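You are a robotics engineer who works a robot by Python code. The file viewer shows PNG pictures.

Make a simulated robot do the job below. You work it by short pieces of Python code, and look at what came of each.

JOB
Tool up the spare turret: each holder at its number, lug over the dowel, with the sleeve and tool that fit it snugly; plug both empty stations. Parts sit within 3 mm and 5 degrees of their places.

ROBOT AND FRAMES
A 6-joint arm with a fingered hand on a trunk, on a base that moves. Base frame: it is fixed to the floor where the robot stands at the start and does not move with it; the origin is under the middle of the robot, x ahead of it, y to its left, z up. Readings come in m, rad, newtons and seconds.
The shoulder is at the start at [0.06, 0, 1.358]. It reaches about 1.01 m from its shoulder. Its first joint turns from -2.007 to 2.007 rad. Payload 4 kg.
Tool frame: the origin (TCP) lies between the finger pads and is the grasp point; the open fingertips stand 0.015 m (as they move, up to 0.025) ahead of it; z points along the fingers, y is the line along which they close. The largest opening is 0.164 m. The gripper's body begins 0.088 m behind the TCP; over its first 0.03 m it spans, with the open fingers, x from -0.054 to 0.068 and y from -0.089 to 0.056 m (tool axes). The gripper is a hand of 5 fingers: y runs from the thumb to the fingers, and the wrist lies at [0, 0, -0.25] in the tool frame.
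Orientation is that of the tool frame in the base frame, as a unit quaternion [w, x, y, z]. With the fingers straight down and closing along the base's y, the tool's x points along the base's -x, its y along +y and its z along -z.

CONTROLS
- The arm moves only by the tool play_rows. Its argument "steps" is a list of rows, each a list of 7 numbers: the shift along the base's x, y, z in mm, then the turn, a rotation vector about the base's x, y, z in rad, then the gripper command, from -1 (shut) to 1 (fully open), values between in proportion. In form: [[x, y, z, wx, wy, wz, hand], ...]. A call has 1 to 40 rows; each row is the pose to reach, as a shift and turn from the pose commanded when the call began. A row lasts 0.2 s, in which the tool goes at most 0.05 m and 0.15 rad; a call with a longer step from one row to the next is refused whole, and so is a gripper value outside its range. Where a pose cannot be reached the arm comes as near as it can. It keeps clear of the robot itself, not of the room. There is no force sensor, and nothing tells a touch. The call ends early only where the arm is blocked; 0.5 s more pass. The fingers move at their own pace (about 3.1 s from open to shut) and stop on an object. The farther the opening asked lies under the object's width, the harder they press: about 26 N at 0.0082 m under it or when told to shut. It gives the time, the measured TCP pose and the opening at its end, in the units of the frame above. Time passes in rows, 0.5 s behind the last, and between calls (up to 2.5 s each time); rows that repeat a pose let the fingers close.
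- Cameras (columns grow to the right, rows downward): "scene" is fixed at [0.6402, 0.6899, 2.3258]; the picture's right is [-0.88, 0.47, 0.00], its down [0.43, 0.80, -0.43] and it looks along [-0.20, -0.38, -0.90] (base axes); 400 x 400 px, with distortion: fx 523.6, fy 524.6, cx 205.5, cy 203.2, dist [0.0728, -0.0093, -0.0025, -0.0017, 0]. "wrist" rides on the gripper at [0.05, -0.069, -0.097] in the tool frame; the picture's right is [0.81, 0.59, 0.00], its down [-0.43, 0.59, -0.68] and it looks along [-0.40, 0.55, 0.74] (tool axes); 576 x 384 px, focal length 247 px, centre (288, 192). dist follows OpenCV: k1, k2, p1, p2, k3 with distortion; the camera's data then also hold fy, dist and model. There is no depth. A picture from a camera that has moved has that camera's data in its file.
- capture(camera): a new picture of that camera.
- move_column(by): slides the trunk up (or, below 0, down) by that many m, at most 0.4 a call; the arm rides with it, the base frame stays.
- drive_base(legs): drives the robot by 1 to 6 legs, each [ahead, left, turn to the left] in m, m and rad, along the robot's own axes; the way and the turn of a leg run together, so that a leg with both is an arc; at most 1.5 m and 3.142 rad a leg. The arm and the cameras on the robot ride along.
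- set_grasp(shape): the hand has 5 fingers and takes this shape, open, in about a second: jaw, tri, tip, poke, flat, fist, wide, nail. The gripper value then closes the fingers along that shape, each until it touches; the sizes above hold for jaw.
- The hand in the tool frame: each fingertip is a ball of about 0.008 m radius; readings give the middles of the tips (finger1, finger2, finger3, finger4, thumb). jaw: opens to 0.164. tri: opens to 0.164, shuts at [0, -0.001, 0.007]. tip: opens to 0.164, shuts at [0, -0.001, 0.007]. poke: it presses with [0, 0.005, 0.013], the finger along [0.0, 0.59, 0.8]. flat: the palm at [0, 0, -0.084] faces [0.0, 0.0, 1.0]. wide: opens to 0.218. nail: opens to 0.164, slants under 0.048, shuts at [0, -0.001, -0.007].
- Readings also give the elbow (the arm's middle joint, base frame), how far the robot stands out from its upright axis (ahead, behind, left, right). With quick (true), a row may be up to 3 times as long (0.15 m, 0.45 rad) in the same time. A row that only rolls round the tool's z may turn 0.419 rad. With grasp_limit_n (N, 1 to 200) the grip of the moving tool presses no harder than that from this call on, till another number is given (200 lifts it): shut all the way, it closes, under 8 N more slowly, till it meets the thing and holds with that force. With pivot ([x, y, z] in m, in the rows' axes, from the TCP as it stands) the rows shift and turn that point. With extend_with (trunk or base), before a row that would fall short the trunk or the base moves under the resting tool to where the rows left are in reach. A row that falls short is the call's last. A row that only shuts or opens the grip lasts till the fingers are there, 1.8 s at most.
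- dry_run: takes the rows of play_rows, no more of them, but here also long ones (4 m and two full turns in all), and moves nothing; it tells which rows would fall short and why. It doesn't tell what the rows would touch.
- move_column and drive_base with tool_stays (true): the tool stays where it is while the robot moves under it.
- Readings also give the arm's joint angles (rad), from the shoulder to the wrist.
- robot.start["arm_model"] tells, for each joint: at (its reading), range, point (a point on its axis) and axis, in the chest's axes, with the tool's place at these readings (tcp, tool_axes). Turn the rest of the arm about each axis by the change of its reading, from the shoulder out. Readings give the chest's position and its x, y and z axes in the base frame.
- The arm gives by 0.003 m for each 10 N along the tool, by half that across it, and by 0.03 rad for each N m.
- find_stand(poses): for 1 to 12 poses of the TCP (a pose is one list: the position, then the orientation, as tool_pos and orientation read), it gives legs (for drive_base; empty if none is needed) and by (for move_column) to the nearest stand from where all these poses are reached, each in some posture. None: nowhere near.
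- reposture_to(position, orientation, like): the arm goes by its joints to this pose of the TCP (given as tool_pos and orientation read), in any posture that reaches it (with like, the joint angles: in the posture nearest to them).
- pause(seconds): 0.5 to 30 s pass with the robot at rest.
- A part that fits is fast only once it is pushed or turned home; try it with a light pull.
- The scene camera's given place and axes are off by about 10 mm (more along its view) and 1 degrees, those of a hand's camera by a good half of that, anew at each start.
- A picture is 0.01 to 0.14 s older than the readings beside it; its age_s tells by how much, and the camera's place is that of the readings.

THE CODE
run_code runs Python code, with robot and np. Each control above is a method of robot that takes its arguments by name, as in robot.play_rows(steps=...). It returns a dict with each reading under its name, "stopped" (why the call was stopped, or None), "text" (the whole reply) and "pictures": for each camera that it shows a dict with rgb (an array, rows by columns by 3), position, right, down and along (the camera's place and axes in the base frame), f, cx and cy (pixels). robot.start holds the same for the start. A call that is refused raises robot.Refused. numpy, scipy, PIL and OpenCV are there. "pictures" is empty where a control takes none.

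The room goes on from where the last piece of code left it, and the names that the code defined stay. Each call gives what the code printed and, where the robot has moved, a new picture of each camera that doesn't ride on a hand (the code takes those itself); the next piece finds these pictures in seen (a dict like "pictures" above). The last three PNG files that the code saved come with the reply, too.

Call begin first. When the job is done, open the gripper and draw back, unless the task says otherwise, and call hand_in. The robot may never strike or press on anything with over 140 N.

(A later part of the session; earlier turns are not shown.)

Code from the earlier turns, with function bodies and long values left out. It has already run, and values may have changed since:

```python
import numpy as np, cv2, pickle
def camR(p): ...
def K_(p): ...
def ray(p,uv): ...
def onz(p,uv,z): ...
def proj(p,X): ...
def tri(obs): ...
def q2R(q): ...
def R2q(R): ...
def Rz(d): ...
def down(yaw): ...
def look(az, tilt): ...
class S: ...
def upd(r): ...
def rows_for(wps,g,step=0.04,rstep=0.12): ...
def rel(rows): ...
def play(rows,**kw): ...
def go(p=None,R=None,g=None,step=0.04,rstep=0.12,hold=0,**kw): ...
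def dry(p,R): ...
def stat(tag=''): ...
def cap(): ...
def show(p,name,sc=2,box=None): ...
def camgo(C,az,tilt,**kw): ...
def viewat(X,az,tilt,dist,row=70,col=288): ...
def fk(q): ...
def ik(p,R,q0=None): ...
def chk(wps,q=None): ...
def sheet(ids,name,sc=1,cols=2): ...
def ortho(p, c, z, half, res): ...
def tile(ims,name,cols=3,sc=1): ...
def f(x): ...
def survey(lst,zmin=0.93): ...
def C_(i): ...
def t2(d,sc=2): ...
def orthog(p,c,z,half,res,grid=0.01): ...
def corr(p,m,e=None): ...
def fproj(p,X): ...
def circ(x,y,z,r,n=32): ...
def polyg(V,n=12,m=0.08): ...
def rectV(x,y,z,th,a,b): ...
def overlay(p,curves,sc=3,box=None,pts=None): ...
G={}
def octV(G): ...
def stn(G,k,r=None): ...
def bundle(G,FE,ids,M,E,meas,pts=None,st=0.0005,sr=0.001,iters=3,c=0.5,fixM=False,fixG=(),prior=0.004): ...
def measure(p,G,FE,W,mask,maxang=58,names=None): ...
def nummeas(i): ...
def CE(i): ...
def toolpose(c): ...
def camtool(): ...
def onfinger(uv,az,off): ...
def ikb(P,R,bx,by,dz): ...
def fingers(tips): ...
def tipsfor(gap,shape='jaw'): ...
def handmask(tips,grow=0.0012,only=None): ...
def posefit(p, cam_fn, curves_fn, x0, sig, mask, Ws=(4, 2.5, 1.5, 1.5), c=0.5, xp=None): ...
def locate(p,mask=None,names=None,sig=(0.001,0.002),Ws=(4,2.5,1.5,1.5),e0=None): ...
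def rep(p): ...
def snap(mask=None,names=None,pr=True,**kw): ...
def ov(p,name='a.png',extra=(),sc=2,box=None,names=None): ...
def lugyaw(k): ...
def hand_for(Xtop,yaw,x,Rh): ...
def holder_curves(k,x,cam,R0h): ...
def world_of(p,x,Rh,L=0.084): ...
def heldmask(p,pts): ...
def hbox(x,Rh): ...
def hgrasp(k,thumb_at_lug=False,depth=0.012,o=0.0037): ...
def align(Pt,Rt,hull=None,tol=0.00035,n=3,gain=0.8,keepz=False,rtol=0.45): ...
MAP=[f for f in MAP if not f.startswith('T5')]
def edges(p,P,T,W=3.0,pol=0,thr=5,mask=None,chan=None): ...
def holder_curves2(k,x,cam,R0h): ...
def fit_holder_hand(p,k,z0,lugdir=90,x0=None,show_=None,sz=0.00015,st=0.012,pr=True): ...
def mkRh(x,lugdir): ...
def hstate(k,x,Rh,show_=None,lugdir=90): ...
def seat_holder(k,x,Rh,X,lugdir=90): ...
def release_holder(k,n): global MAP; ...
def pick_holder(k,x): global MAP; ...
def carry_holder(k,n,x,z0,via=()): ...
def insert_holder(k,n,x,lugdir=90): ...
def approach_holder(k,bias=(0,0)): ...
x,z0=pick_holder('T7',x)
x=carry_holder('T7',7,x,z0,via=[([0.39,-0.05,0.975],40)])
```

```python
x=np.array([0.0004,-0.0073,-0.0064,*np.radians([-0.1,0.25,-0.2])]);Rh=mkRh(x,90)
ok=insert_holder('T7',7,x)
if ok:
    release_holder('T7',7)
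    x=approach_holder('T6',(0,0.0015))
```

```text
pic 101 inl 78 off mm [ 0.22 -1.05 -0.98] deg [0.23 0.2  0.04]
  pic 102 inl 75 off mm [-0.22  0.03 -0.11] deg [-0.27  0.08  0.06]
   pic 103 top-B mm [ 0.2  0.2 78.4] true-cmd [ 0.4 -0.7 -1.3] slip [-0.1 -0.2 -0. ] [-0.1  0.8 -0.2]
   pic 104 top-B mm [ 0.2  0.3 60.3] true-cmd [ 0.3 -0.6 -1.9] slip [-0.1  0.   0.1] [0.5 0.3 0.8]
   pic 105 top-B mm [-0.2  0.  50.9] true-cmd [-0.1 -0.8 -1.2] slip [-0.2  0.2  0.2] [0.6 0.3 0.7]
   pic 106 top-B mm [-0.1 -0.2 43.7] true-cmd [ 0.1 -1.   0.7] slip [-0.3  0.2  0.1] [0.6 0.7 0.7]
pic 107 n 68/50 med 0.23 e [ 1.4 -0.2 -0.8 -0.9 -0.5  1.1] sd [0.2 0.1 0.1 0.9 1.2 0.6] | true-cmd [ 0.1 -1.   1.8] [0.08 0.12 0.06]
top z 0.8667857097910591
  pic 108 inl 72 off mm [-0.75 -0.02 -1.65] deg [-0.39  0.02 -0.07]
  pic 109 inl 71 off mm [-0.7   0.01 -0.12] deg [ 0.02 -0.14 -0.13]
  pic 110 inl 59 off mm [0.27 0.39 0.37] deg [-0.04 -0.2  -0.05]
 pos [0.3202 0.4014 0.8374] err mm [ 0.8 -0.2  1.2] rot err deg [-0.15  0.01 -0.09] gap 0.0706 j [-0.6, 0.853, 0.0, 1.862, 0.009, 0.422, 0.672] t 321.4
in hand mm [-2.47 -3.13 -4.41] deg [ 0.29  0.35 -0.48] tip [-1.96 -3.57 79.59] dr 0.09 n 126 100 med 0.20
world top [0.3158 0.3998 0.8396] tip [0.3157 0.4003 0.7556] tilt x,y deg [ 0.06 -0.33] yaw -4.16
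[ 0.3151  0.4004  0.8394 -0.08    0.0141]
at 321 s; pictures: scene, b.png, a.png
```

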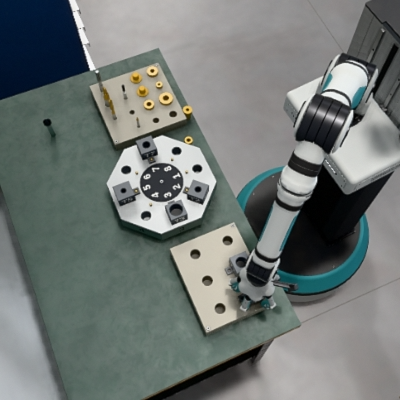

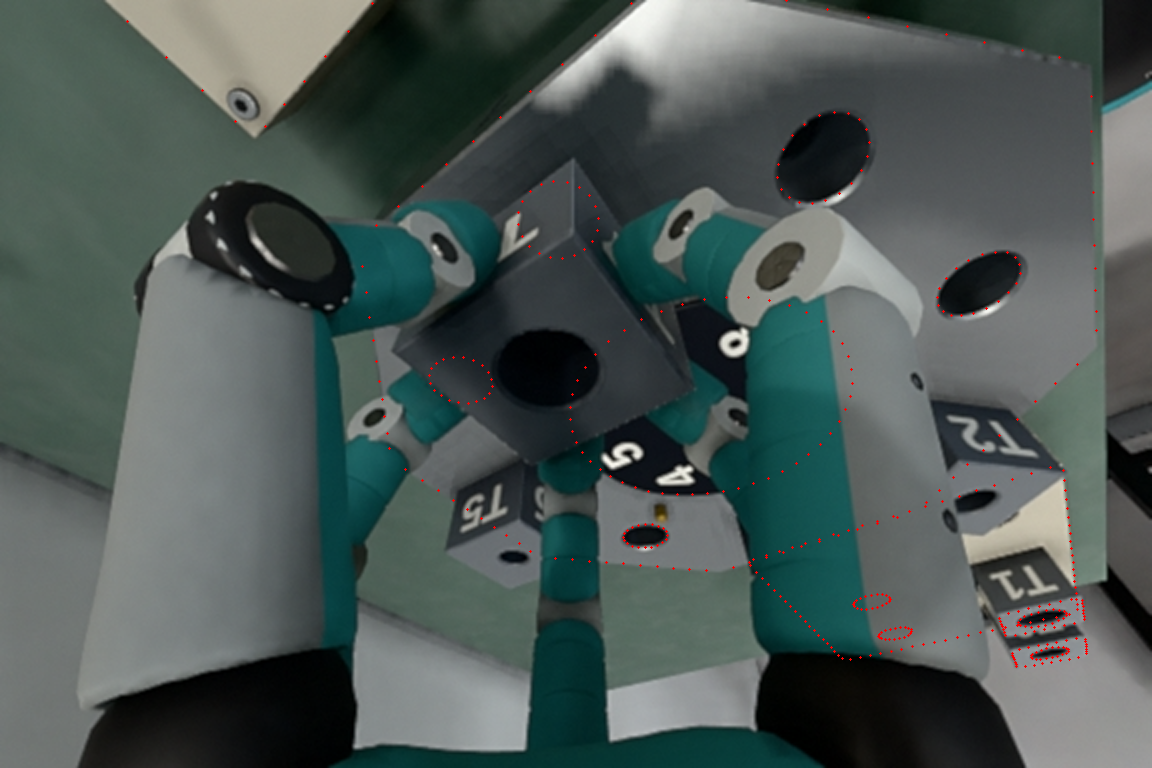

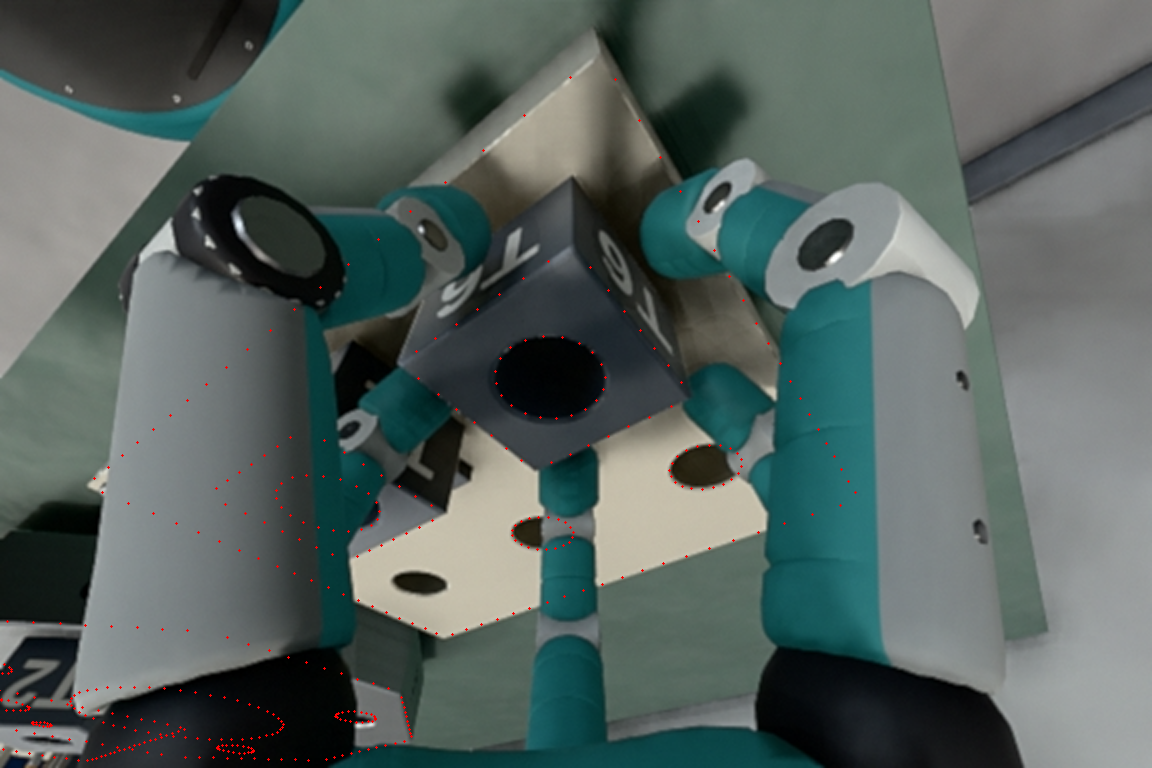

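```python
x,z0=pick_holder('T6',x)
x=carry_holder('T6',6,x,z0,via=[([0.39,0.10,0.975],60)]);print(x[:3]*1000,np.degrees(x[3:]));stat()
```

```text
in hand mm [ 0.36 -4.09 -5.64] deg [ 0.2   0.32 -0.37] tip [ 0.83 -4.38 78.36] dr 0.08 n 119 95 med 0.23
 pos [0.3203 0.399  0.8337] err mm [-0.1  0.2 -1.4] rot err deg [-0.06  0.25 -0.09] gap 0.0554 j [-0.595, 0.857, 0.0, 1.864, 0.012, 0.419, 0.665] t 325.0
[[0.032, -0.01, 0.0055], [0.0155, 0.0263, 0.0048], [-0.0161, 0.0266, 0.0053], [-0.0316, -0.0097, 0.0062], [0.0005, -0.0373, 0.0063]]
in hand mm [ 0.22 -4.2  -6.51] deg [ 0.03  0.5  -0.38] tip [ 0.96 -4.24 77.49] dr 0.12 n 109 89 med 0.23
 pos [0.3205 0.3989 0.9648] err mm [ 0.1  0.1 -0.2] rot err deg [-0.07 -0.07 -0.09] gap 0.0561 j [-0.595, 0.553, 0.0, 1.948, 0.003, 0.635, 0.672] t 328.9
in hand mm [ 0.27 -5.09 -6.09] deg [ 0.11  0.28 -0.77] tip [ 0.68 -5.25 77.91] dr 0.08 n 108 88 med 0.23
in hand mm [ 0.59 -5.94 -6.39] deg [ 0.35  0.42 -0.41] tip [ 1.21 -6.45 77.61] dr 0.07 n 113 96 med 0.24
in hand mm [ 0.46 -6.49 -6.18] deg [-0.01  0.55 -0.87] tip [ 1.27 -6.48 77.82] dr 0.08 n 106 79 med 0.21
in hand mm [ 0.46 -6.51 -6.16] deg [-0.04  0.62 -1.18] tip [ 1.38 -6.46 77.84] dr 0.08 n 102 79 med 0.26
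[ 0.5061 -6.313  -6.2399] [ 0.0985  0.5313 -0.8197]
 pos [ 0.4723 -0.1415  0.9238] err mm [ 0.3 -0.2 -0.1] rot err deg [ 0.17 -0.06  0.04] gap 0.0568 j [0.44, 0.892, 0.0, 1.447, 0.012, 0.801, -2.712] t 337.2
at 337 s; pictures: scene, b.png, c.png
```

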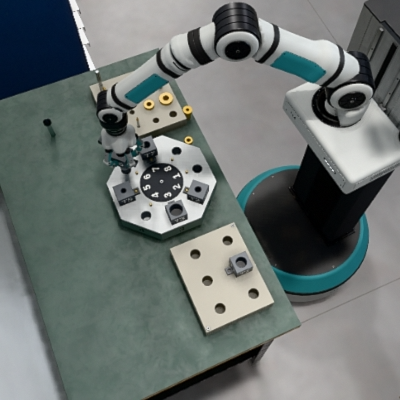

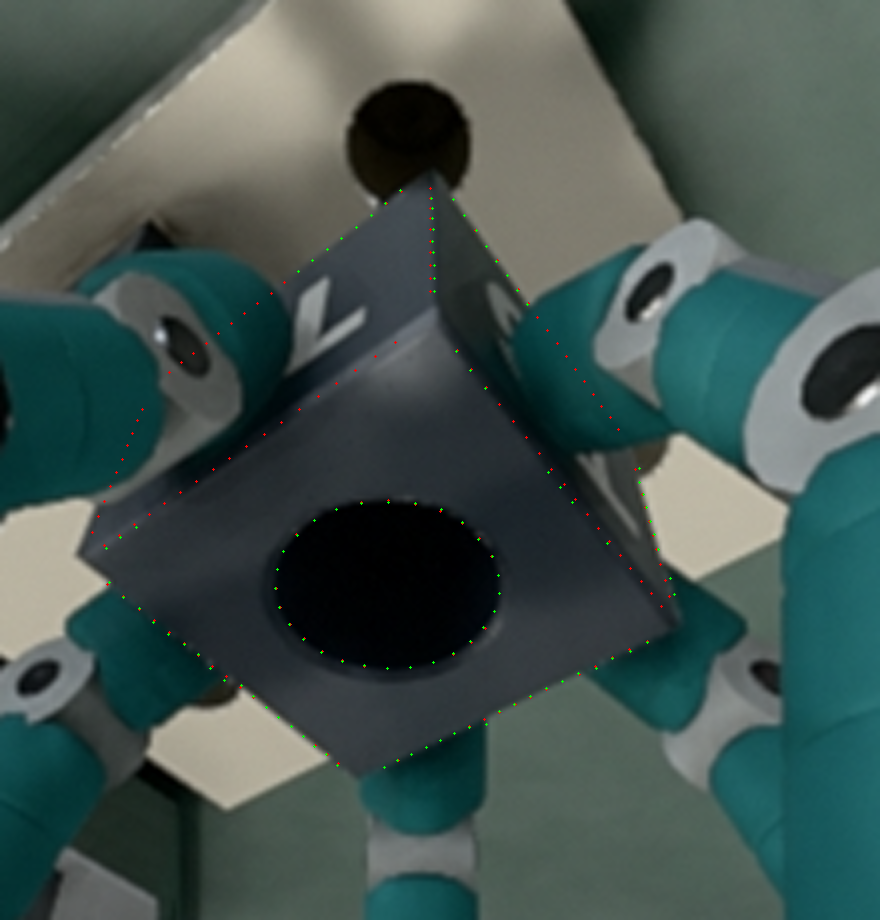

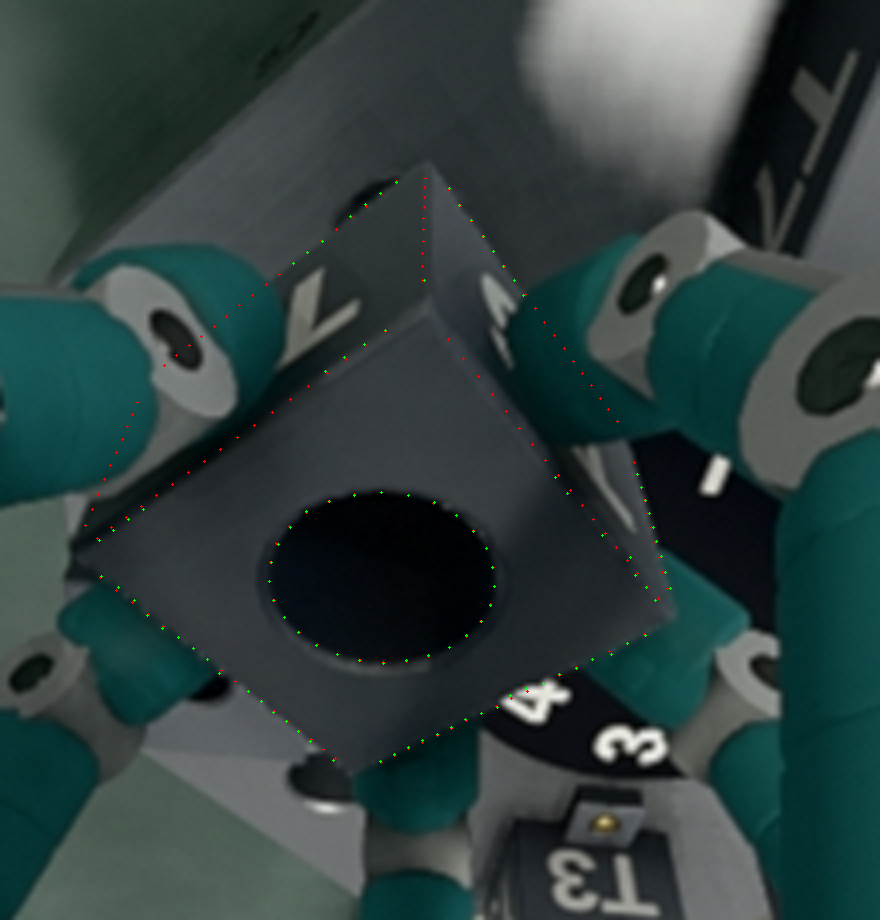

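```python
x=np.array([0.00046,-0.0067,-0.0062,*np.radians([-0.05,0.3,-0.7])]);Rh=mkRh(x,90)
ok=insert_holder('T6',6,x)
if ok:
    release_holder('T6',6)
    x=approach_holder('T1')
```

```text
pic 117 inl 72 off mm [-0.06 -0.95 -1.03] deg [ 0.18  0.21 -0.02]
  pic 118 inl 71 off mm [ 0.69 -0.01 -0.09] deg [ 0.02 -0.13 -0.05]
  pic 119 inl 71 off mm [-0.8  -0.53  0.27] deg [ 0.05 -0.12 -0.08]
  pic 120 inl 67 off mm [ 0.19  0.28 -0.11] deg [-0.27  0.28 -0.01]
   pic 121 top-B mm [ 0.2  0.3 78.5] true-cmd [ 0.1 -0.9 -1. ] slip [ 0.2 -0.1 -0.3] [ 0.   0.4 -0.4]
   pic 122 top-B mm [ 0.   0.4 59.9] true-cmd [-0.1 -0.8 -1.9] slip [ 0.2 -0.1 -0.4] [-0.   0.2 -0.3]
   pic 123 top-B mm [ 1.  -1.5 51.9] true-cmd [ 0.9 -2.7 -0.3] slip [ 0.1 -0.1 -0.3] [-0.2  0.3 -0.2]
   pic 124 top-B mm [ 0.2  0.2 42.6] true-cmd [ 0.  -1.1  0.5] slip [ 0.2 -0.1 -0.5] [ 0.2 -0.3  1.3]
pic 125 n 33/31 med 0.15 e [ 0.6  0.8 -0.6 -2.   2.  -1.1] sd [0.3 0.2 0.4 1.6 1.2 1.1] | true-cmd [ 0.1 -1.1  1.6] [-0.28  0.24 -0.14]
top z 0.8656636278007048
  pic 126 inl 86 off mm [-0.95  0.92 -0.59] deg [0.02 0.   0.27]
  pic 127 inl 85 off mm [ 0.54  0.4  -0.43] deg [ 0.01  0.03 -0.26]
  pic 128 inl 72 off mm [ 0.19 -0.51 -0.53] deg [-0.03  0.06 -0.31]
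 pos [0.313  0.3072 0.8357] err mm [ 0.8  0.2 -0.3] rot err deg [-0.14  0.17 -0.09] gap 0.0705 j [-0.436, 0.789, 0.0, 2.032, -0.003, 0.321, 0.522] t 360.5
in hand mm [-0.08 -3.43 -5.35] deg [ 0.35  0.77 -0.2 ] tip [ 1.05 -3.93 78.64] dr 0.09 n 122 102 med 0.21
world top [0.3082 0.3075 0.8403] tip [0.3077 0.3086 0.7563] tilt x,y deg [ 0.34 -0.77] yaw -4.58
[ 0.3078  0.308   0.84   -0.0782  0.0161]
at 360 s; pictures: scene, b.png, a.png
```

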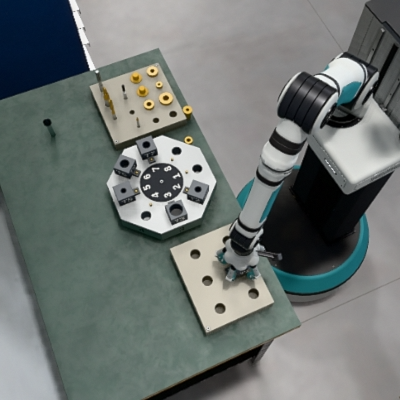

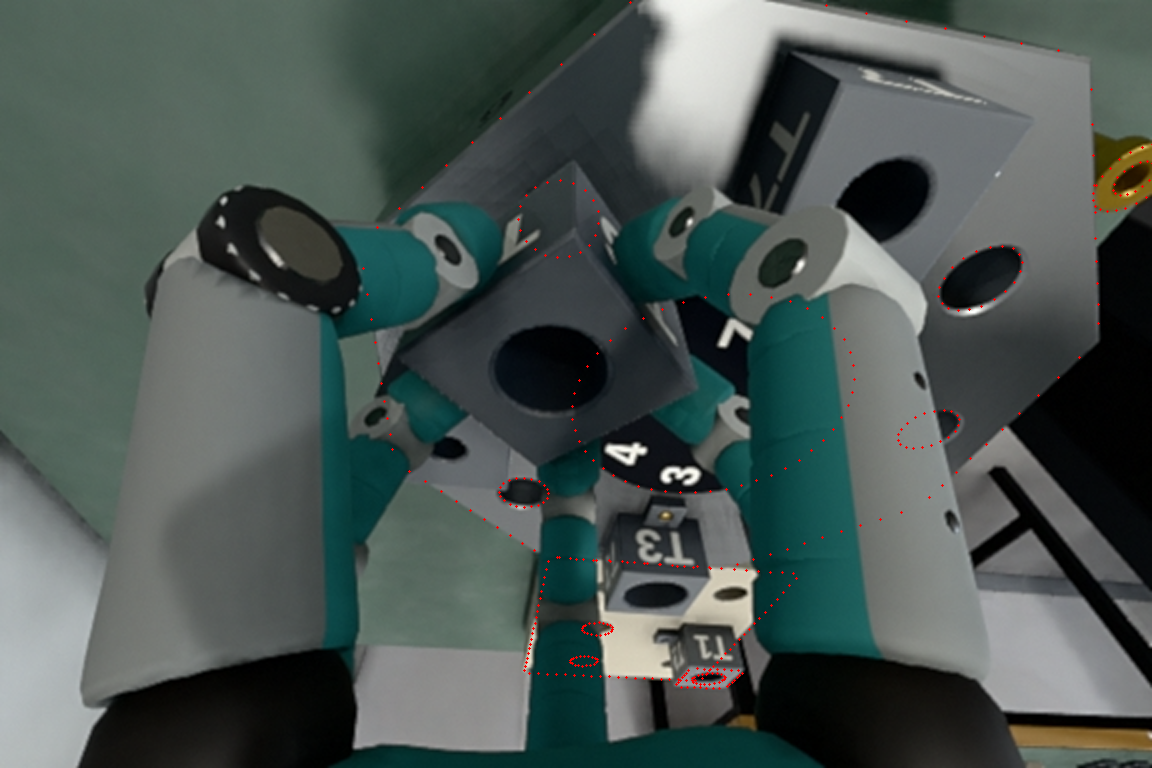

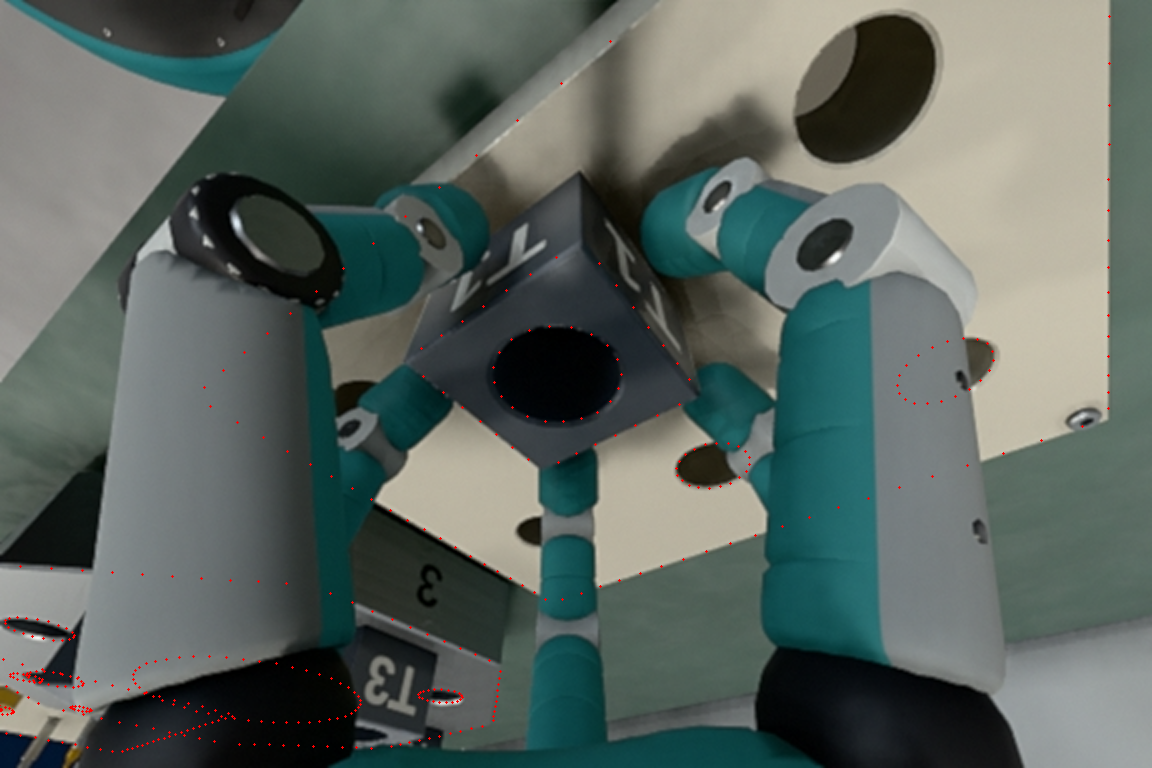

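```python
x,z0=pick_holder('T1',x)
x=carry_holder('T1',1,x,z0,via=[([0.30,0.12,0.975],-4.6)]);print(x[:3]*1000,np.degrees(x[3:]));stat()
upd(robot.pause(seconds=2));p=cap();x1,_=fit_holder_hand(p,'T1',z0,90,x0=x,sz=0.0003,st=0.01)
```

```text
in hand mm [ 0.11 -3.99 -5.34] deg [ 0.16  0.47 -0.21] tip [ 0.8  -4.22 78.66] dr 0.03 n 121 101 med 0.23
 pos [0.3134 0.3079 0.8351] err mm [ 0.3  1.3 -0.7] rot err deg [-0.13  0.33 -0.09] gap 0.0552 j [-0.435, 0.792, 0.0, 2.028, 0.002, 0.326, 0.517] t 363.6
[[0.0329, -0.0095, 0.0057], [0.0152, 0.0269, 0.0051], [-0.017, 0.0269, 0.005], [-0.0311, -0.0093, 0.0062], [0.0003, -0.0372, 0.0061]]
in hand mm [ 0.08 -3.75 -6.06] deg [-0.24  0.73 -0.59] tip [ 1.16 -3.4  77.93] dr 0.14 n 102 83 med 0.23
 pos [0.3122 0.3067 0.9668] err mm [-0.9  0.1  1.8] rot err deg [-0.07 -0.07 -0.09] gap 0.0552 j [-0.436, 0.457, 0.0, 2.114, -0.003, 0.569, 0.522] t 367.8
in hand mm [ 0.24 -4.92 -5.99] deg [-0.5   0.11  0.49] tip [ 0.4  -4.18 78.01] dr 0.07 n 100 86 med 0.19
in hand mm [ 0.42 -5.34 -6.28] deg [-0.19  0.41  0.45] tip [ 1.03 -5.07 77.72] dr 0.03 n 97 90 med 0.14
in hand mm [ 0.09 -5.21 -5.6 ] deg [-0.64  0.8  -0.95] tip [ 1.27 -4.28 78.39] dr 0.13 n 105 79 med 0.25
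in hand mm [ 0.16 -5.3  -5.61] deg [-0.67  1.06 -1.68] tip [ 1.72 -4.35 78.37] dr 0.14 n 105 82 med 0.31
[ 0.2225 -5.2839 -5.8293] [-0.4985  0.7556 -0.7236]
 pos [ 0.2746 -0.0392  0.9237] err mm [-0.1  1.6 -0.3] rot err deg [ 0.01  0.06 -0.13] gap 0.0553 j [0.412, 0.494, 0.0, 2.236, -0.01, 0.422, -0.326] t 373.7
in hand mm [ 0.15 -5.29 -5.59] deg [-0.68  1.01 -1.67] tip [ 1.64 -4.32 78.39] dr 0.13 n 107 81 med 0.30
at 376 s; pictures: scene, b.png, c.png
```

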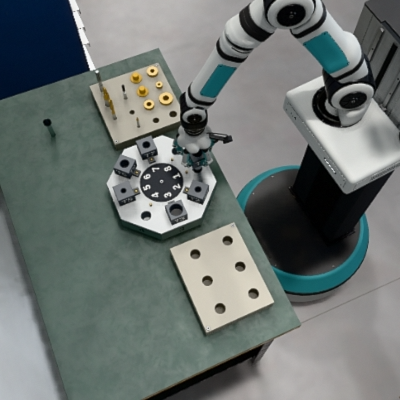

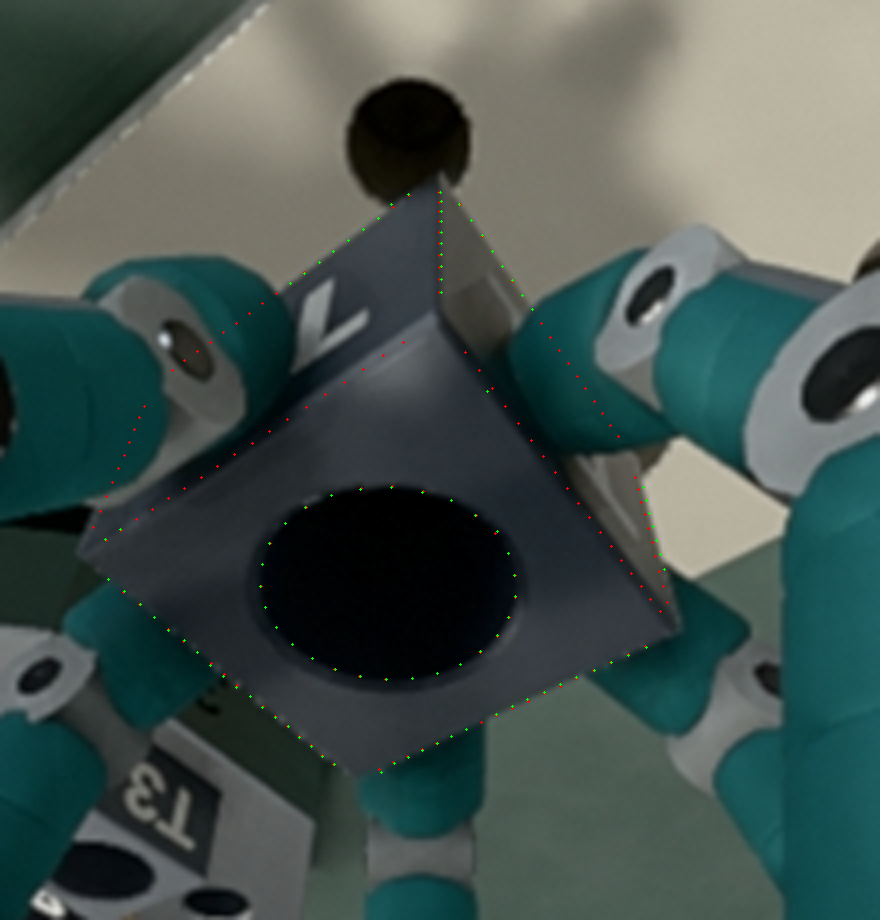

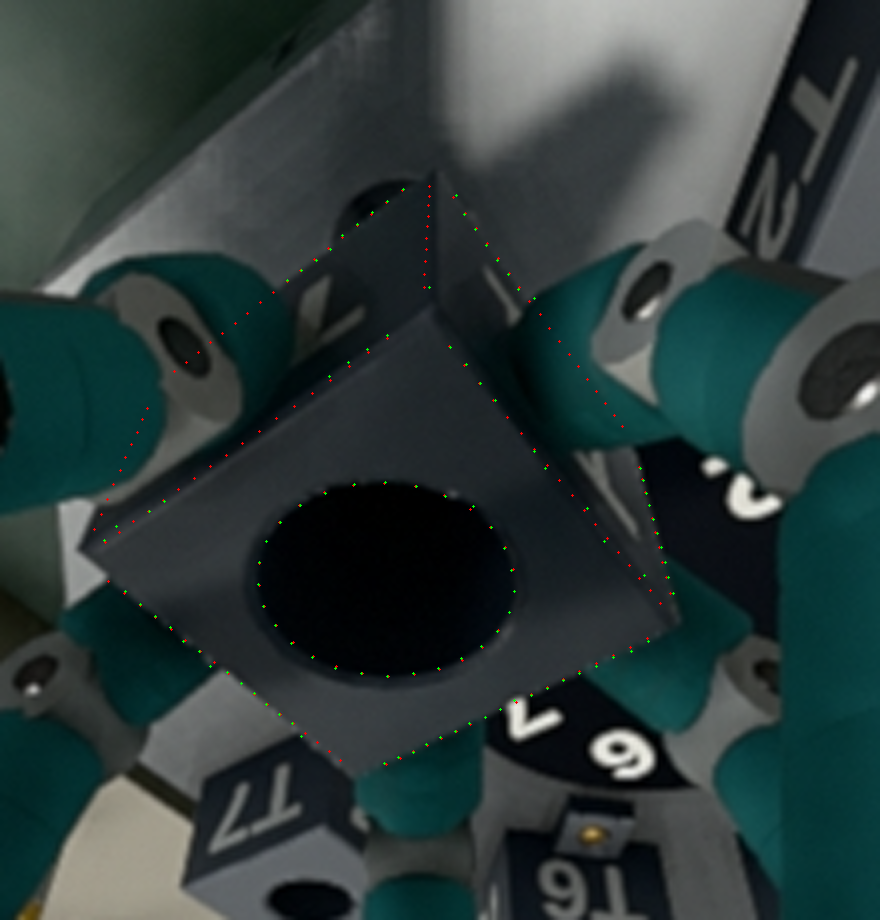

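```python
x=np.array([0.00035,-0.0054,-0.006,*np.radians([-0.35,0.2,0.3])]);Rh=mkRh(x,90)
ok=insert_holder('T1',1,x)
if ok:
    release_holder('T1',1)
    upd(robot.set_grasp(shape='flat'));go([S.cp[0],S.cp[1],0.97])
    lst=[]
    for n,az in((1,-20),(2,-20),(3,-20),(4,-40),(5,-60),(6,-80),(7,-80),(8,-80)):
        B=stn(G,n,0.115);lst.append(((B[0],B[1],0.866),az,15,0.2,65))
    ids3=survey(lst,zmin=0.93);sheet(ids3,'a.png',1,3)
```

```text
pic 136 inl 40 off mm [-1.87  0.19 -1.11] deg [0.01 0.14 0.37]
  pic 137 inl 43 off mm [ 1.1   0.28 -0.03] deg [-0.16 -0.13 -0.43]
  pic 138 inl 40 off mm [-1.32  0.38  0.05] deg [-0.05  0.09  0.37]
  pic 139 inl 36 off mm [-0.63 -0.5   0.34] deg [-0.07  0.09 -0.09]
   pic 140 top-B mm [-0.9  0.3 78.4] true-cmd [-2.6  0.9 -0.9] slip [ 0.1 -0.3 -0.1] [-0.1  0.9 -1.6]
   pic 141 top-B mm [ 1.1 -0.3 60.6] true-cmd [-0.6  0.3 -1.1] slip [ 0.2 -0.4 -0.2] [ 0.4  0.6 -0.5]
   pic 142 top-B mm [ 1.2 -0.8 51.2] true-cmd [-0.6 -0.1 -0.2] slip [ 0.  -0.2  0.1] [ 0.5  0.5 -0.7]
   pic 143 top-B mm [ 1.   1.7 44.6] true-cmd [-0.7  2.4  2.7] slip [-0.1 -0.4  0.1] [ 0.3  0.6 -1. ]
RESIST
at 386 s; pictures: scene, b.png, a.png
```

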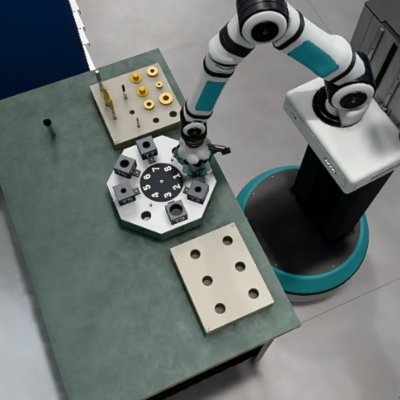

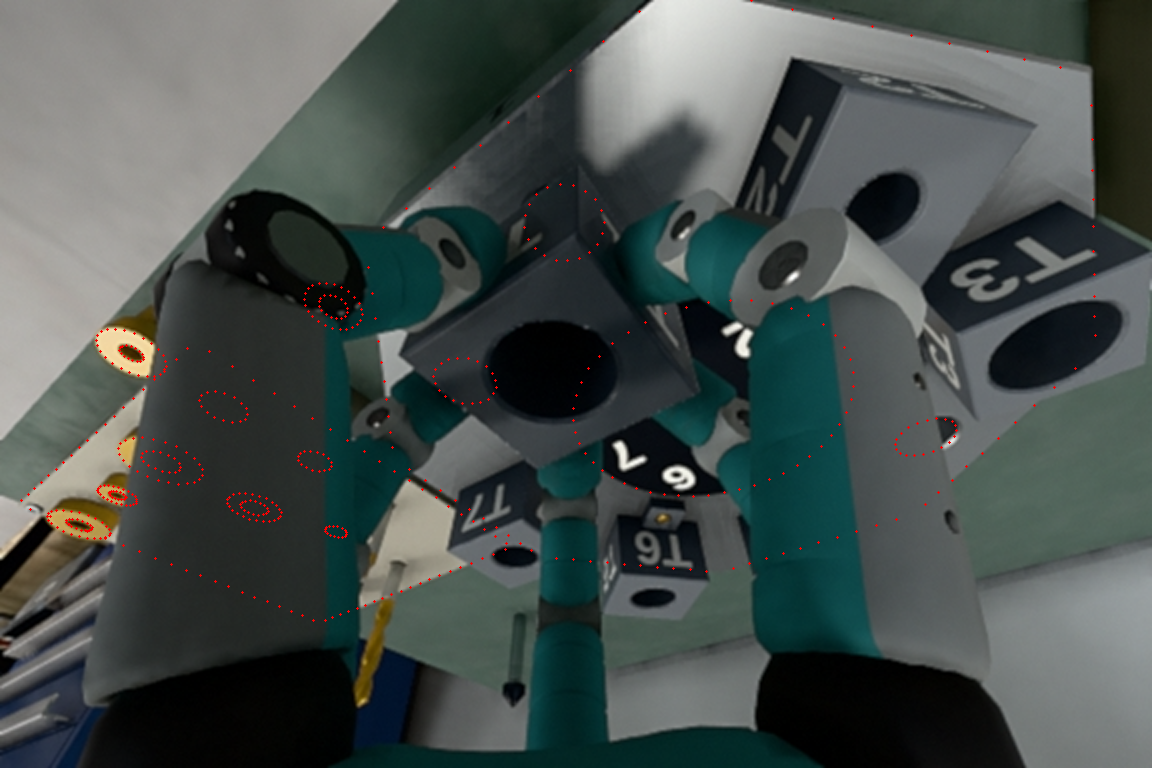

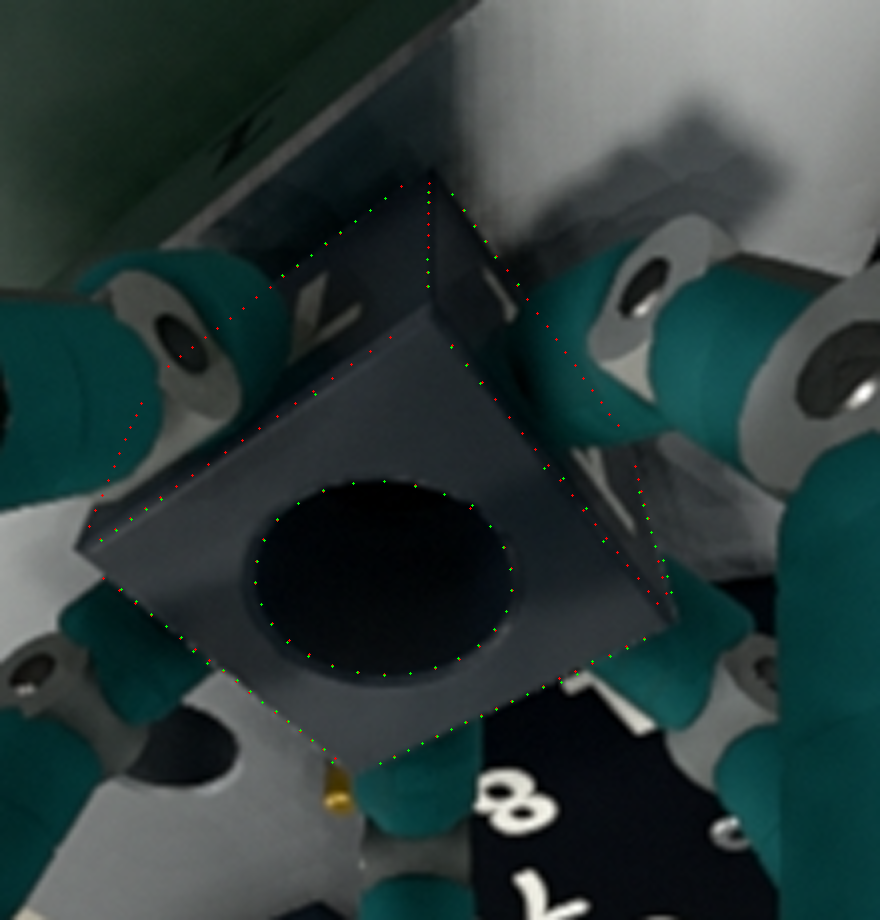

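```python
stat()
go(g=-0.08,hold=2);go(S.cp+[0,0,0.03],step=0.008);go([S.cp[0],S.cp[1],0.95],step=0.03)
B=stn(G,1);G['T1']=np.array([B[0],B[1],0.8655,np.radians(lugyaw(1)),G['T1'][4]]);MAP=[f for f in MAP if f!='b1']
upd(robot.set_grasp(shape='flat'));go([S.cp[0],S.cp[1],0.97])
lst=[]
for n,az in((1,-20),(2,-20),(3,-20),(4,-40),(5,-60),(6,-80),(7,-80),(8,-80)):
    B=stn(G,n,0.115);lst.append(((B[0],B[1],0.866),az,15,0.2,65))
ids3=survey(lst,zmin=0.93);sheet(ids3,'a.png',1,3)
```

```text
pos [ 0.277  -0.0404  0.8603] err mm [0.1 1.2 1.2] rot err deg [-0.05  0.28 -0.18] gap 0.0561 j [0.41, 0.672, 0.0, 2.185, -0.019, 0.293, -0.309] t 385.7
[144, 145, 146, 147, 148, 149, 150, 151]
at 403 s; pictures: scene, a.png
```

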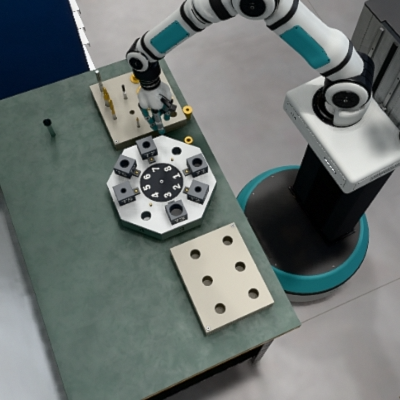

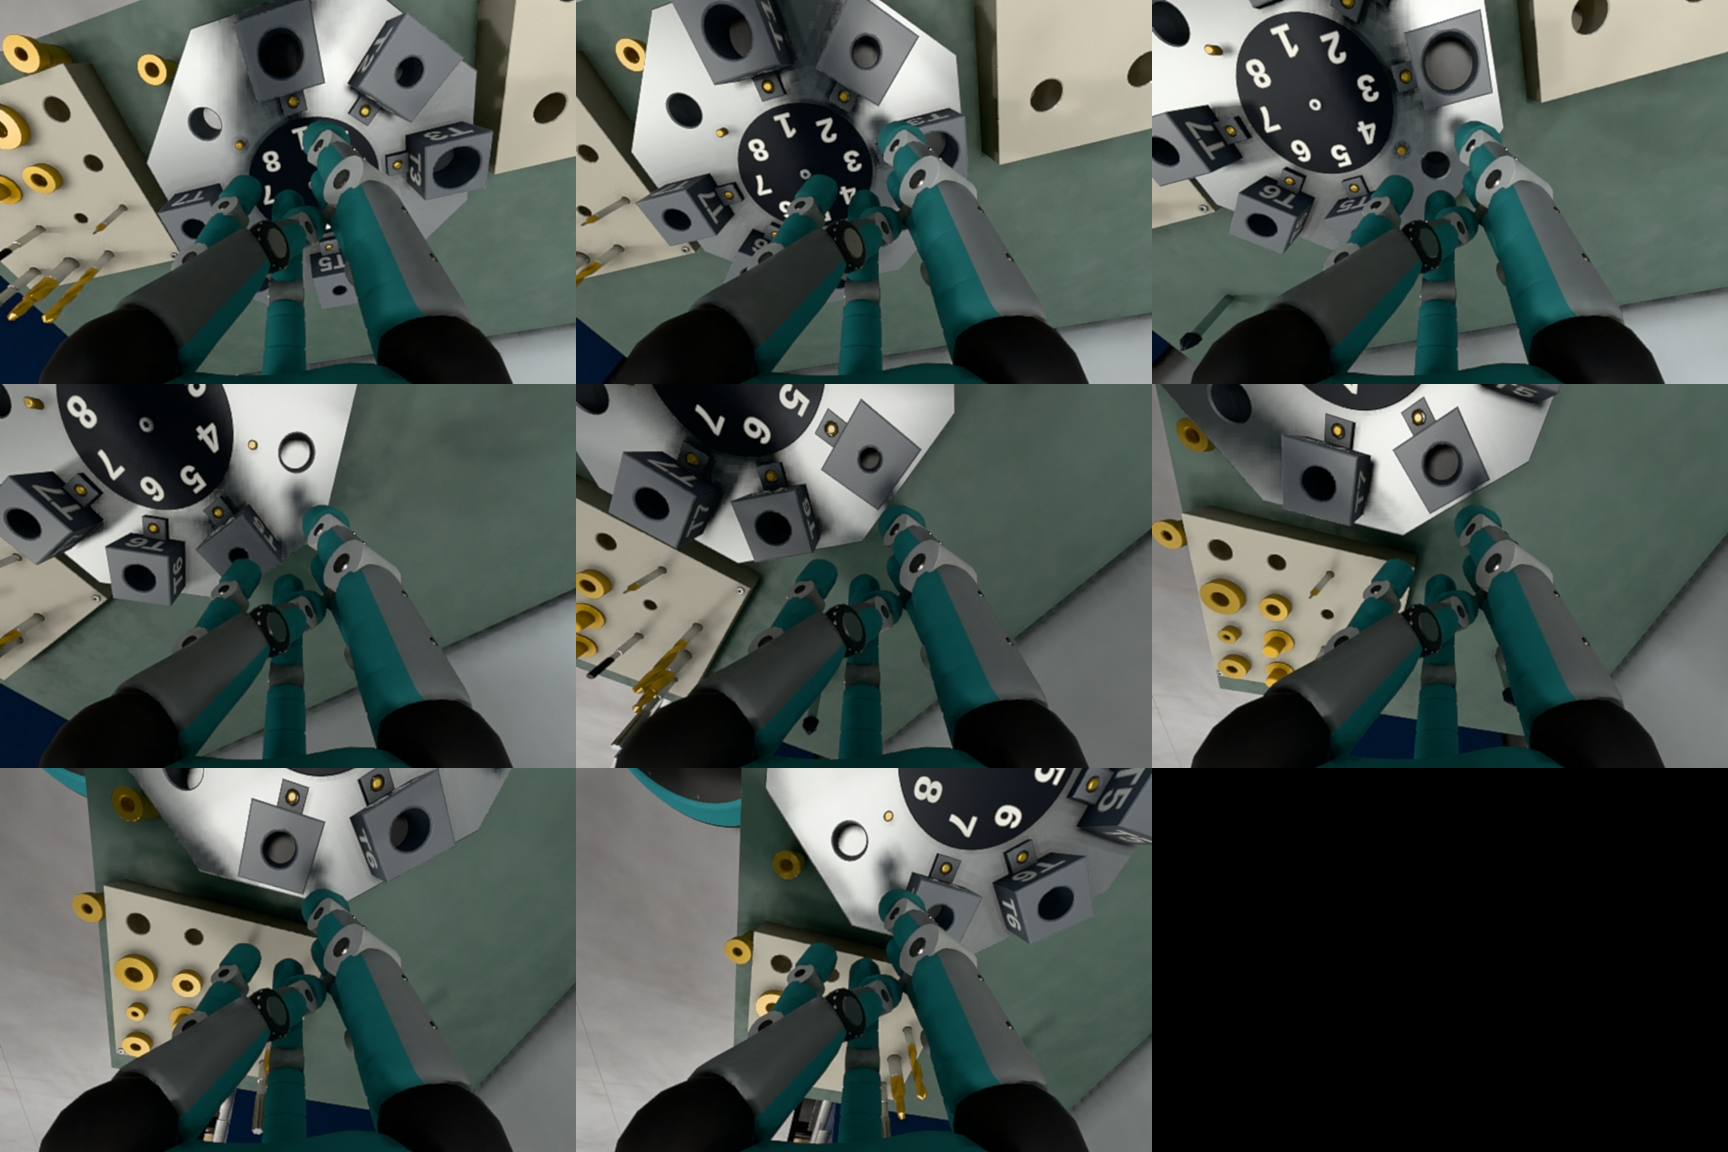

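```python
pts={'F':(0.182,-0.277,0.795),'E':(0.2365,-0.166,0.795),'A':(0.218,-0.479,0.80),'B':(0.223,-0.415,0.8),'s1':(0.27,-0.04,0.88),'s1hi':(0.27,-0.04,1.03),'s8':(0.3,-0.13,0.84),'s5':(0.52,-0.06,0.88),'s4':(0.49,0.03,0.84),'s3':(0.404,0.074,0.88),'ream':(0.41,-0.494,0.87),'cs':(0.63,-0.43,0.82)}
cz=np.array(S.r['chest position'])
def ikb(P,bx,by,dz):
    a=np.arctan2(P[1]-by,P[0]-bx-0.06)
    return ik(np.array(P)-[bx-cz[0],by-cz[1],dz],down(np.degrees(a)-90),[-a,0.7,0,2.0,0,0.5,0.0])
for bx,by,dz in[(-0.2,-0.15,-0.05),(-0.2,-0.1,-0.08),(-0.2,-0.15,-0.1),(-0.18,-0.08,-0.06)]:
    out=[]
    for k,P in pts.items():
        q,m,e=ikb(P,bx,by,dz);out.append(f'{k}:{q[3]:.2f}/{q[5]:.2f}'+('X' if e>1e-3 else ''))
    print(bx,by,dz,*out)
```

```text
-0.2 -0.15 -0.05 F:2.33/0.14 E:2.24/0.20 A:1.91/0.42 B:2.03/0.35 s1:2.15/0.46 s1hi:2.14/0.82 s8:2.08/0.41 s5:1.20/0.93 s4:1.23/0.85 s3:1.56/0.75 ream:1.30/0.86 cs:0.21/1.22X
-0.2 -0.1 -0.08 F:2.30/0.24 E:2.25/0.27 A:1.81/0.54 B:1.95/0.46 s1:2.20/0.51 s1hi:2.14/0.89 s8:2.10/0.47 s5:1.24/0.95 s4:1.31/0.86 s3:1.65/0.76 ream:1.16/0.97 cs:0.21/1.23X
-0.2 -0.15 -0.1 F:2.38/0.25 E:2.28/0.31 A:1.95/0.50 B:2.07/0.44 s1:2.17/0.57 s1hi:2.09/0.94 s8:2.11/0.51 s5:1.21/1.00 s4:1.26/0.91 s3:1.58/0.83 ream:1.31/0.93 cs:0.21/1.29X
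-0.18 -0.08 -0.06 F:2.30/0.19 E:2.28/0.20 A:1.79/0.51 B:1.94/0.42 s1:2.26/0.43 s1hi:2.23/0.82 s8:2.15/0.40 s5:1.34/0.87 s4:1.41/0.78 s3:1.74/0.68 ream:1.18/0.94 cs:0.21/1.22X
at 403 s; pictures: none, as the robot has not moved
```

```python
go([0.40,0.10,1.12],down(-90))
r=upd(robot.drive_base(legs=[[-0.05,-0.24,0]]));print(r['robot x, y, heading'],r['chest position'])
r=upd(robot.move_column(by=-0.09));S.cp=S.pos.copy();S.cR=S.R;stat();print(r['chest position'])
lst=[]
for n,az in((1,-100),(2,-110),(3,-110),(4,-130),(5,-150),(6,-170)):
    B=stn(G,n,0.115);lst.append(((B[0],B[1],0.866),az,5,0.2,65))
lst+=[((0.39,-0.05,0.85),-60,15,0.3,75),((0.39,-0.05,0.85),10,15,0.3,75)]
for n,az in((5,30),(7,40),(1,50)):
    B=stn(G,n,0.115);lst.append(((B[0],B[1],0.866),az,5,0.2,65))
ids4=survey(lst,zmin=0.93);sheet(ids4,'a.png',1,3)
```

```text
[-0.2022, -0.1205, 0.004] [-0.1986, -0.1183, 1.2368]
 pos [ 0.3499 -0.1368  1.0308] err mm [0. 0. 0.] rot err deg [0. 0. 0.] gap 0.158 j [0.04, 0.276, 0.0, 1.892, -0.002, 0.974, -0.04] t 409.8
[-0.1984, -0.1178, 1.1477]
skip (0.39, -0.05, 0.85) 10 (array([-0.14,  0.69,  0.  ,  1.27, -0.01,  1.44, -0.66]), np.float64(-0.03), np.float64(0.0))
[152, 153, 154, 155, 156, 157, 158, 159, 160, 161]
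at 429 s; pictures: scene, a.png
```

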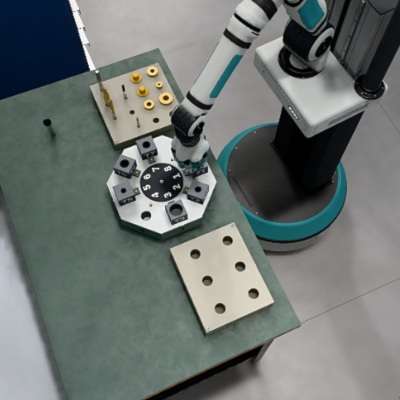

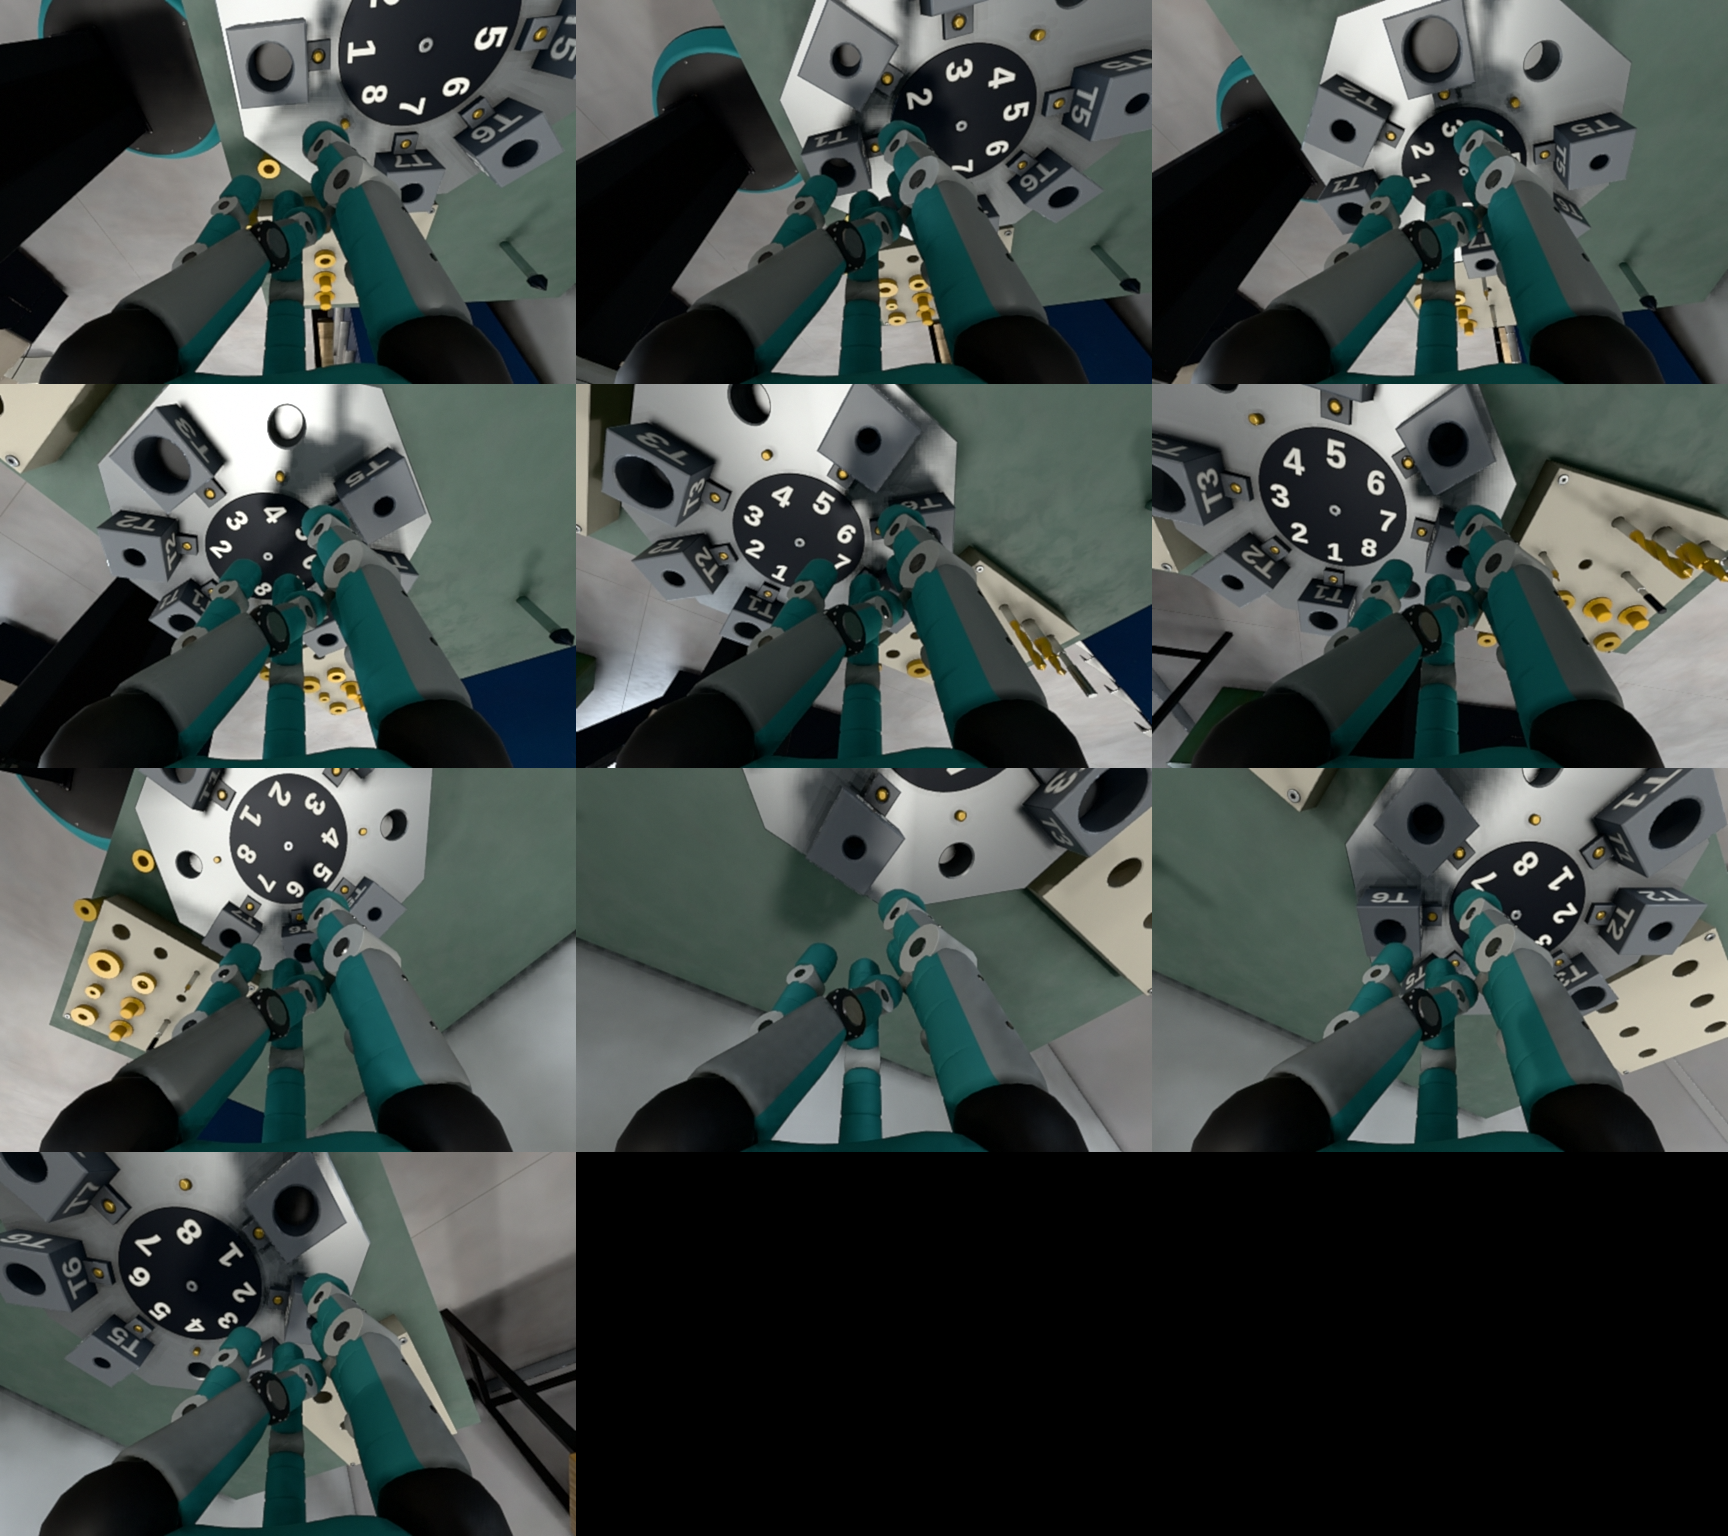

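```python
go([0.36,-0.2,0.98],look(-60,5))
ids5=survey([((0.39,-0.335,0.81),-70,-15,0.24,70),((0.385,-0.43,0.81),-10,-15,0.24,70),((0.40,-0.46,0.81),-60,-10,0.24,70),((0.39,-0.40,0.82),40,-10,0.24,70),((0.40,-0.33,0.82),20,-15,0.22,70),((0.285,-0.45,0.80),-30,-5,0.2,70),((0.63,-0.43,0.79),-20,-25,0.25,70),((0.63,-0.43,0.79),-70,-25,0.25,70),((0.63,-0.43,0.79),20,-25,0.25,70)],zmin=0.925)
sheet(ids5,'a.png',1,3)
```

```text
too low [ 0.3032 -0.4605  0.8978]
[162, 163, 164, 165, 166, 167, 168, 169]
at 451 s; pictures: scene, a.png
```

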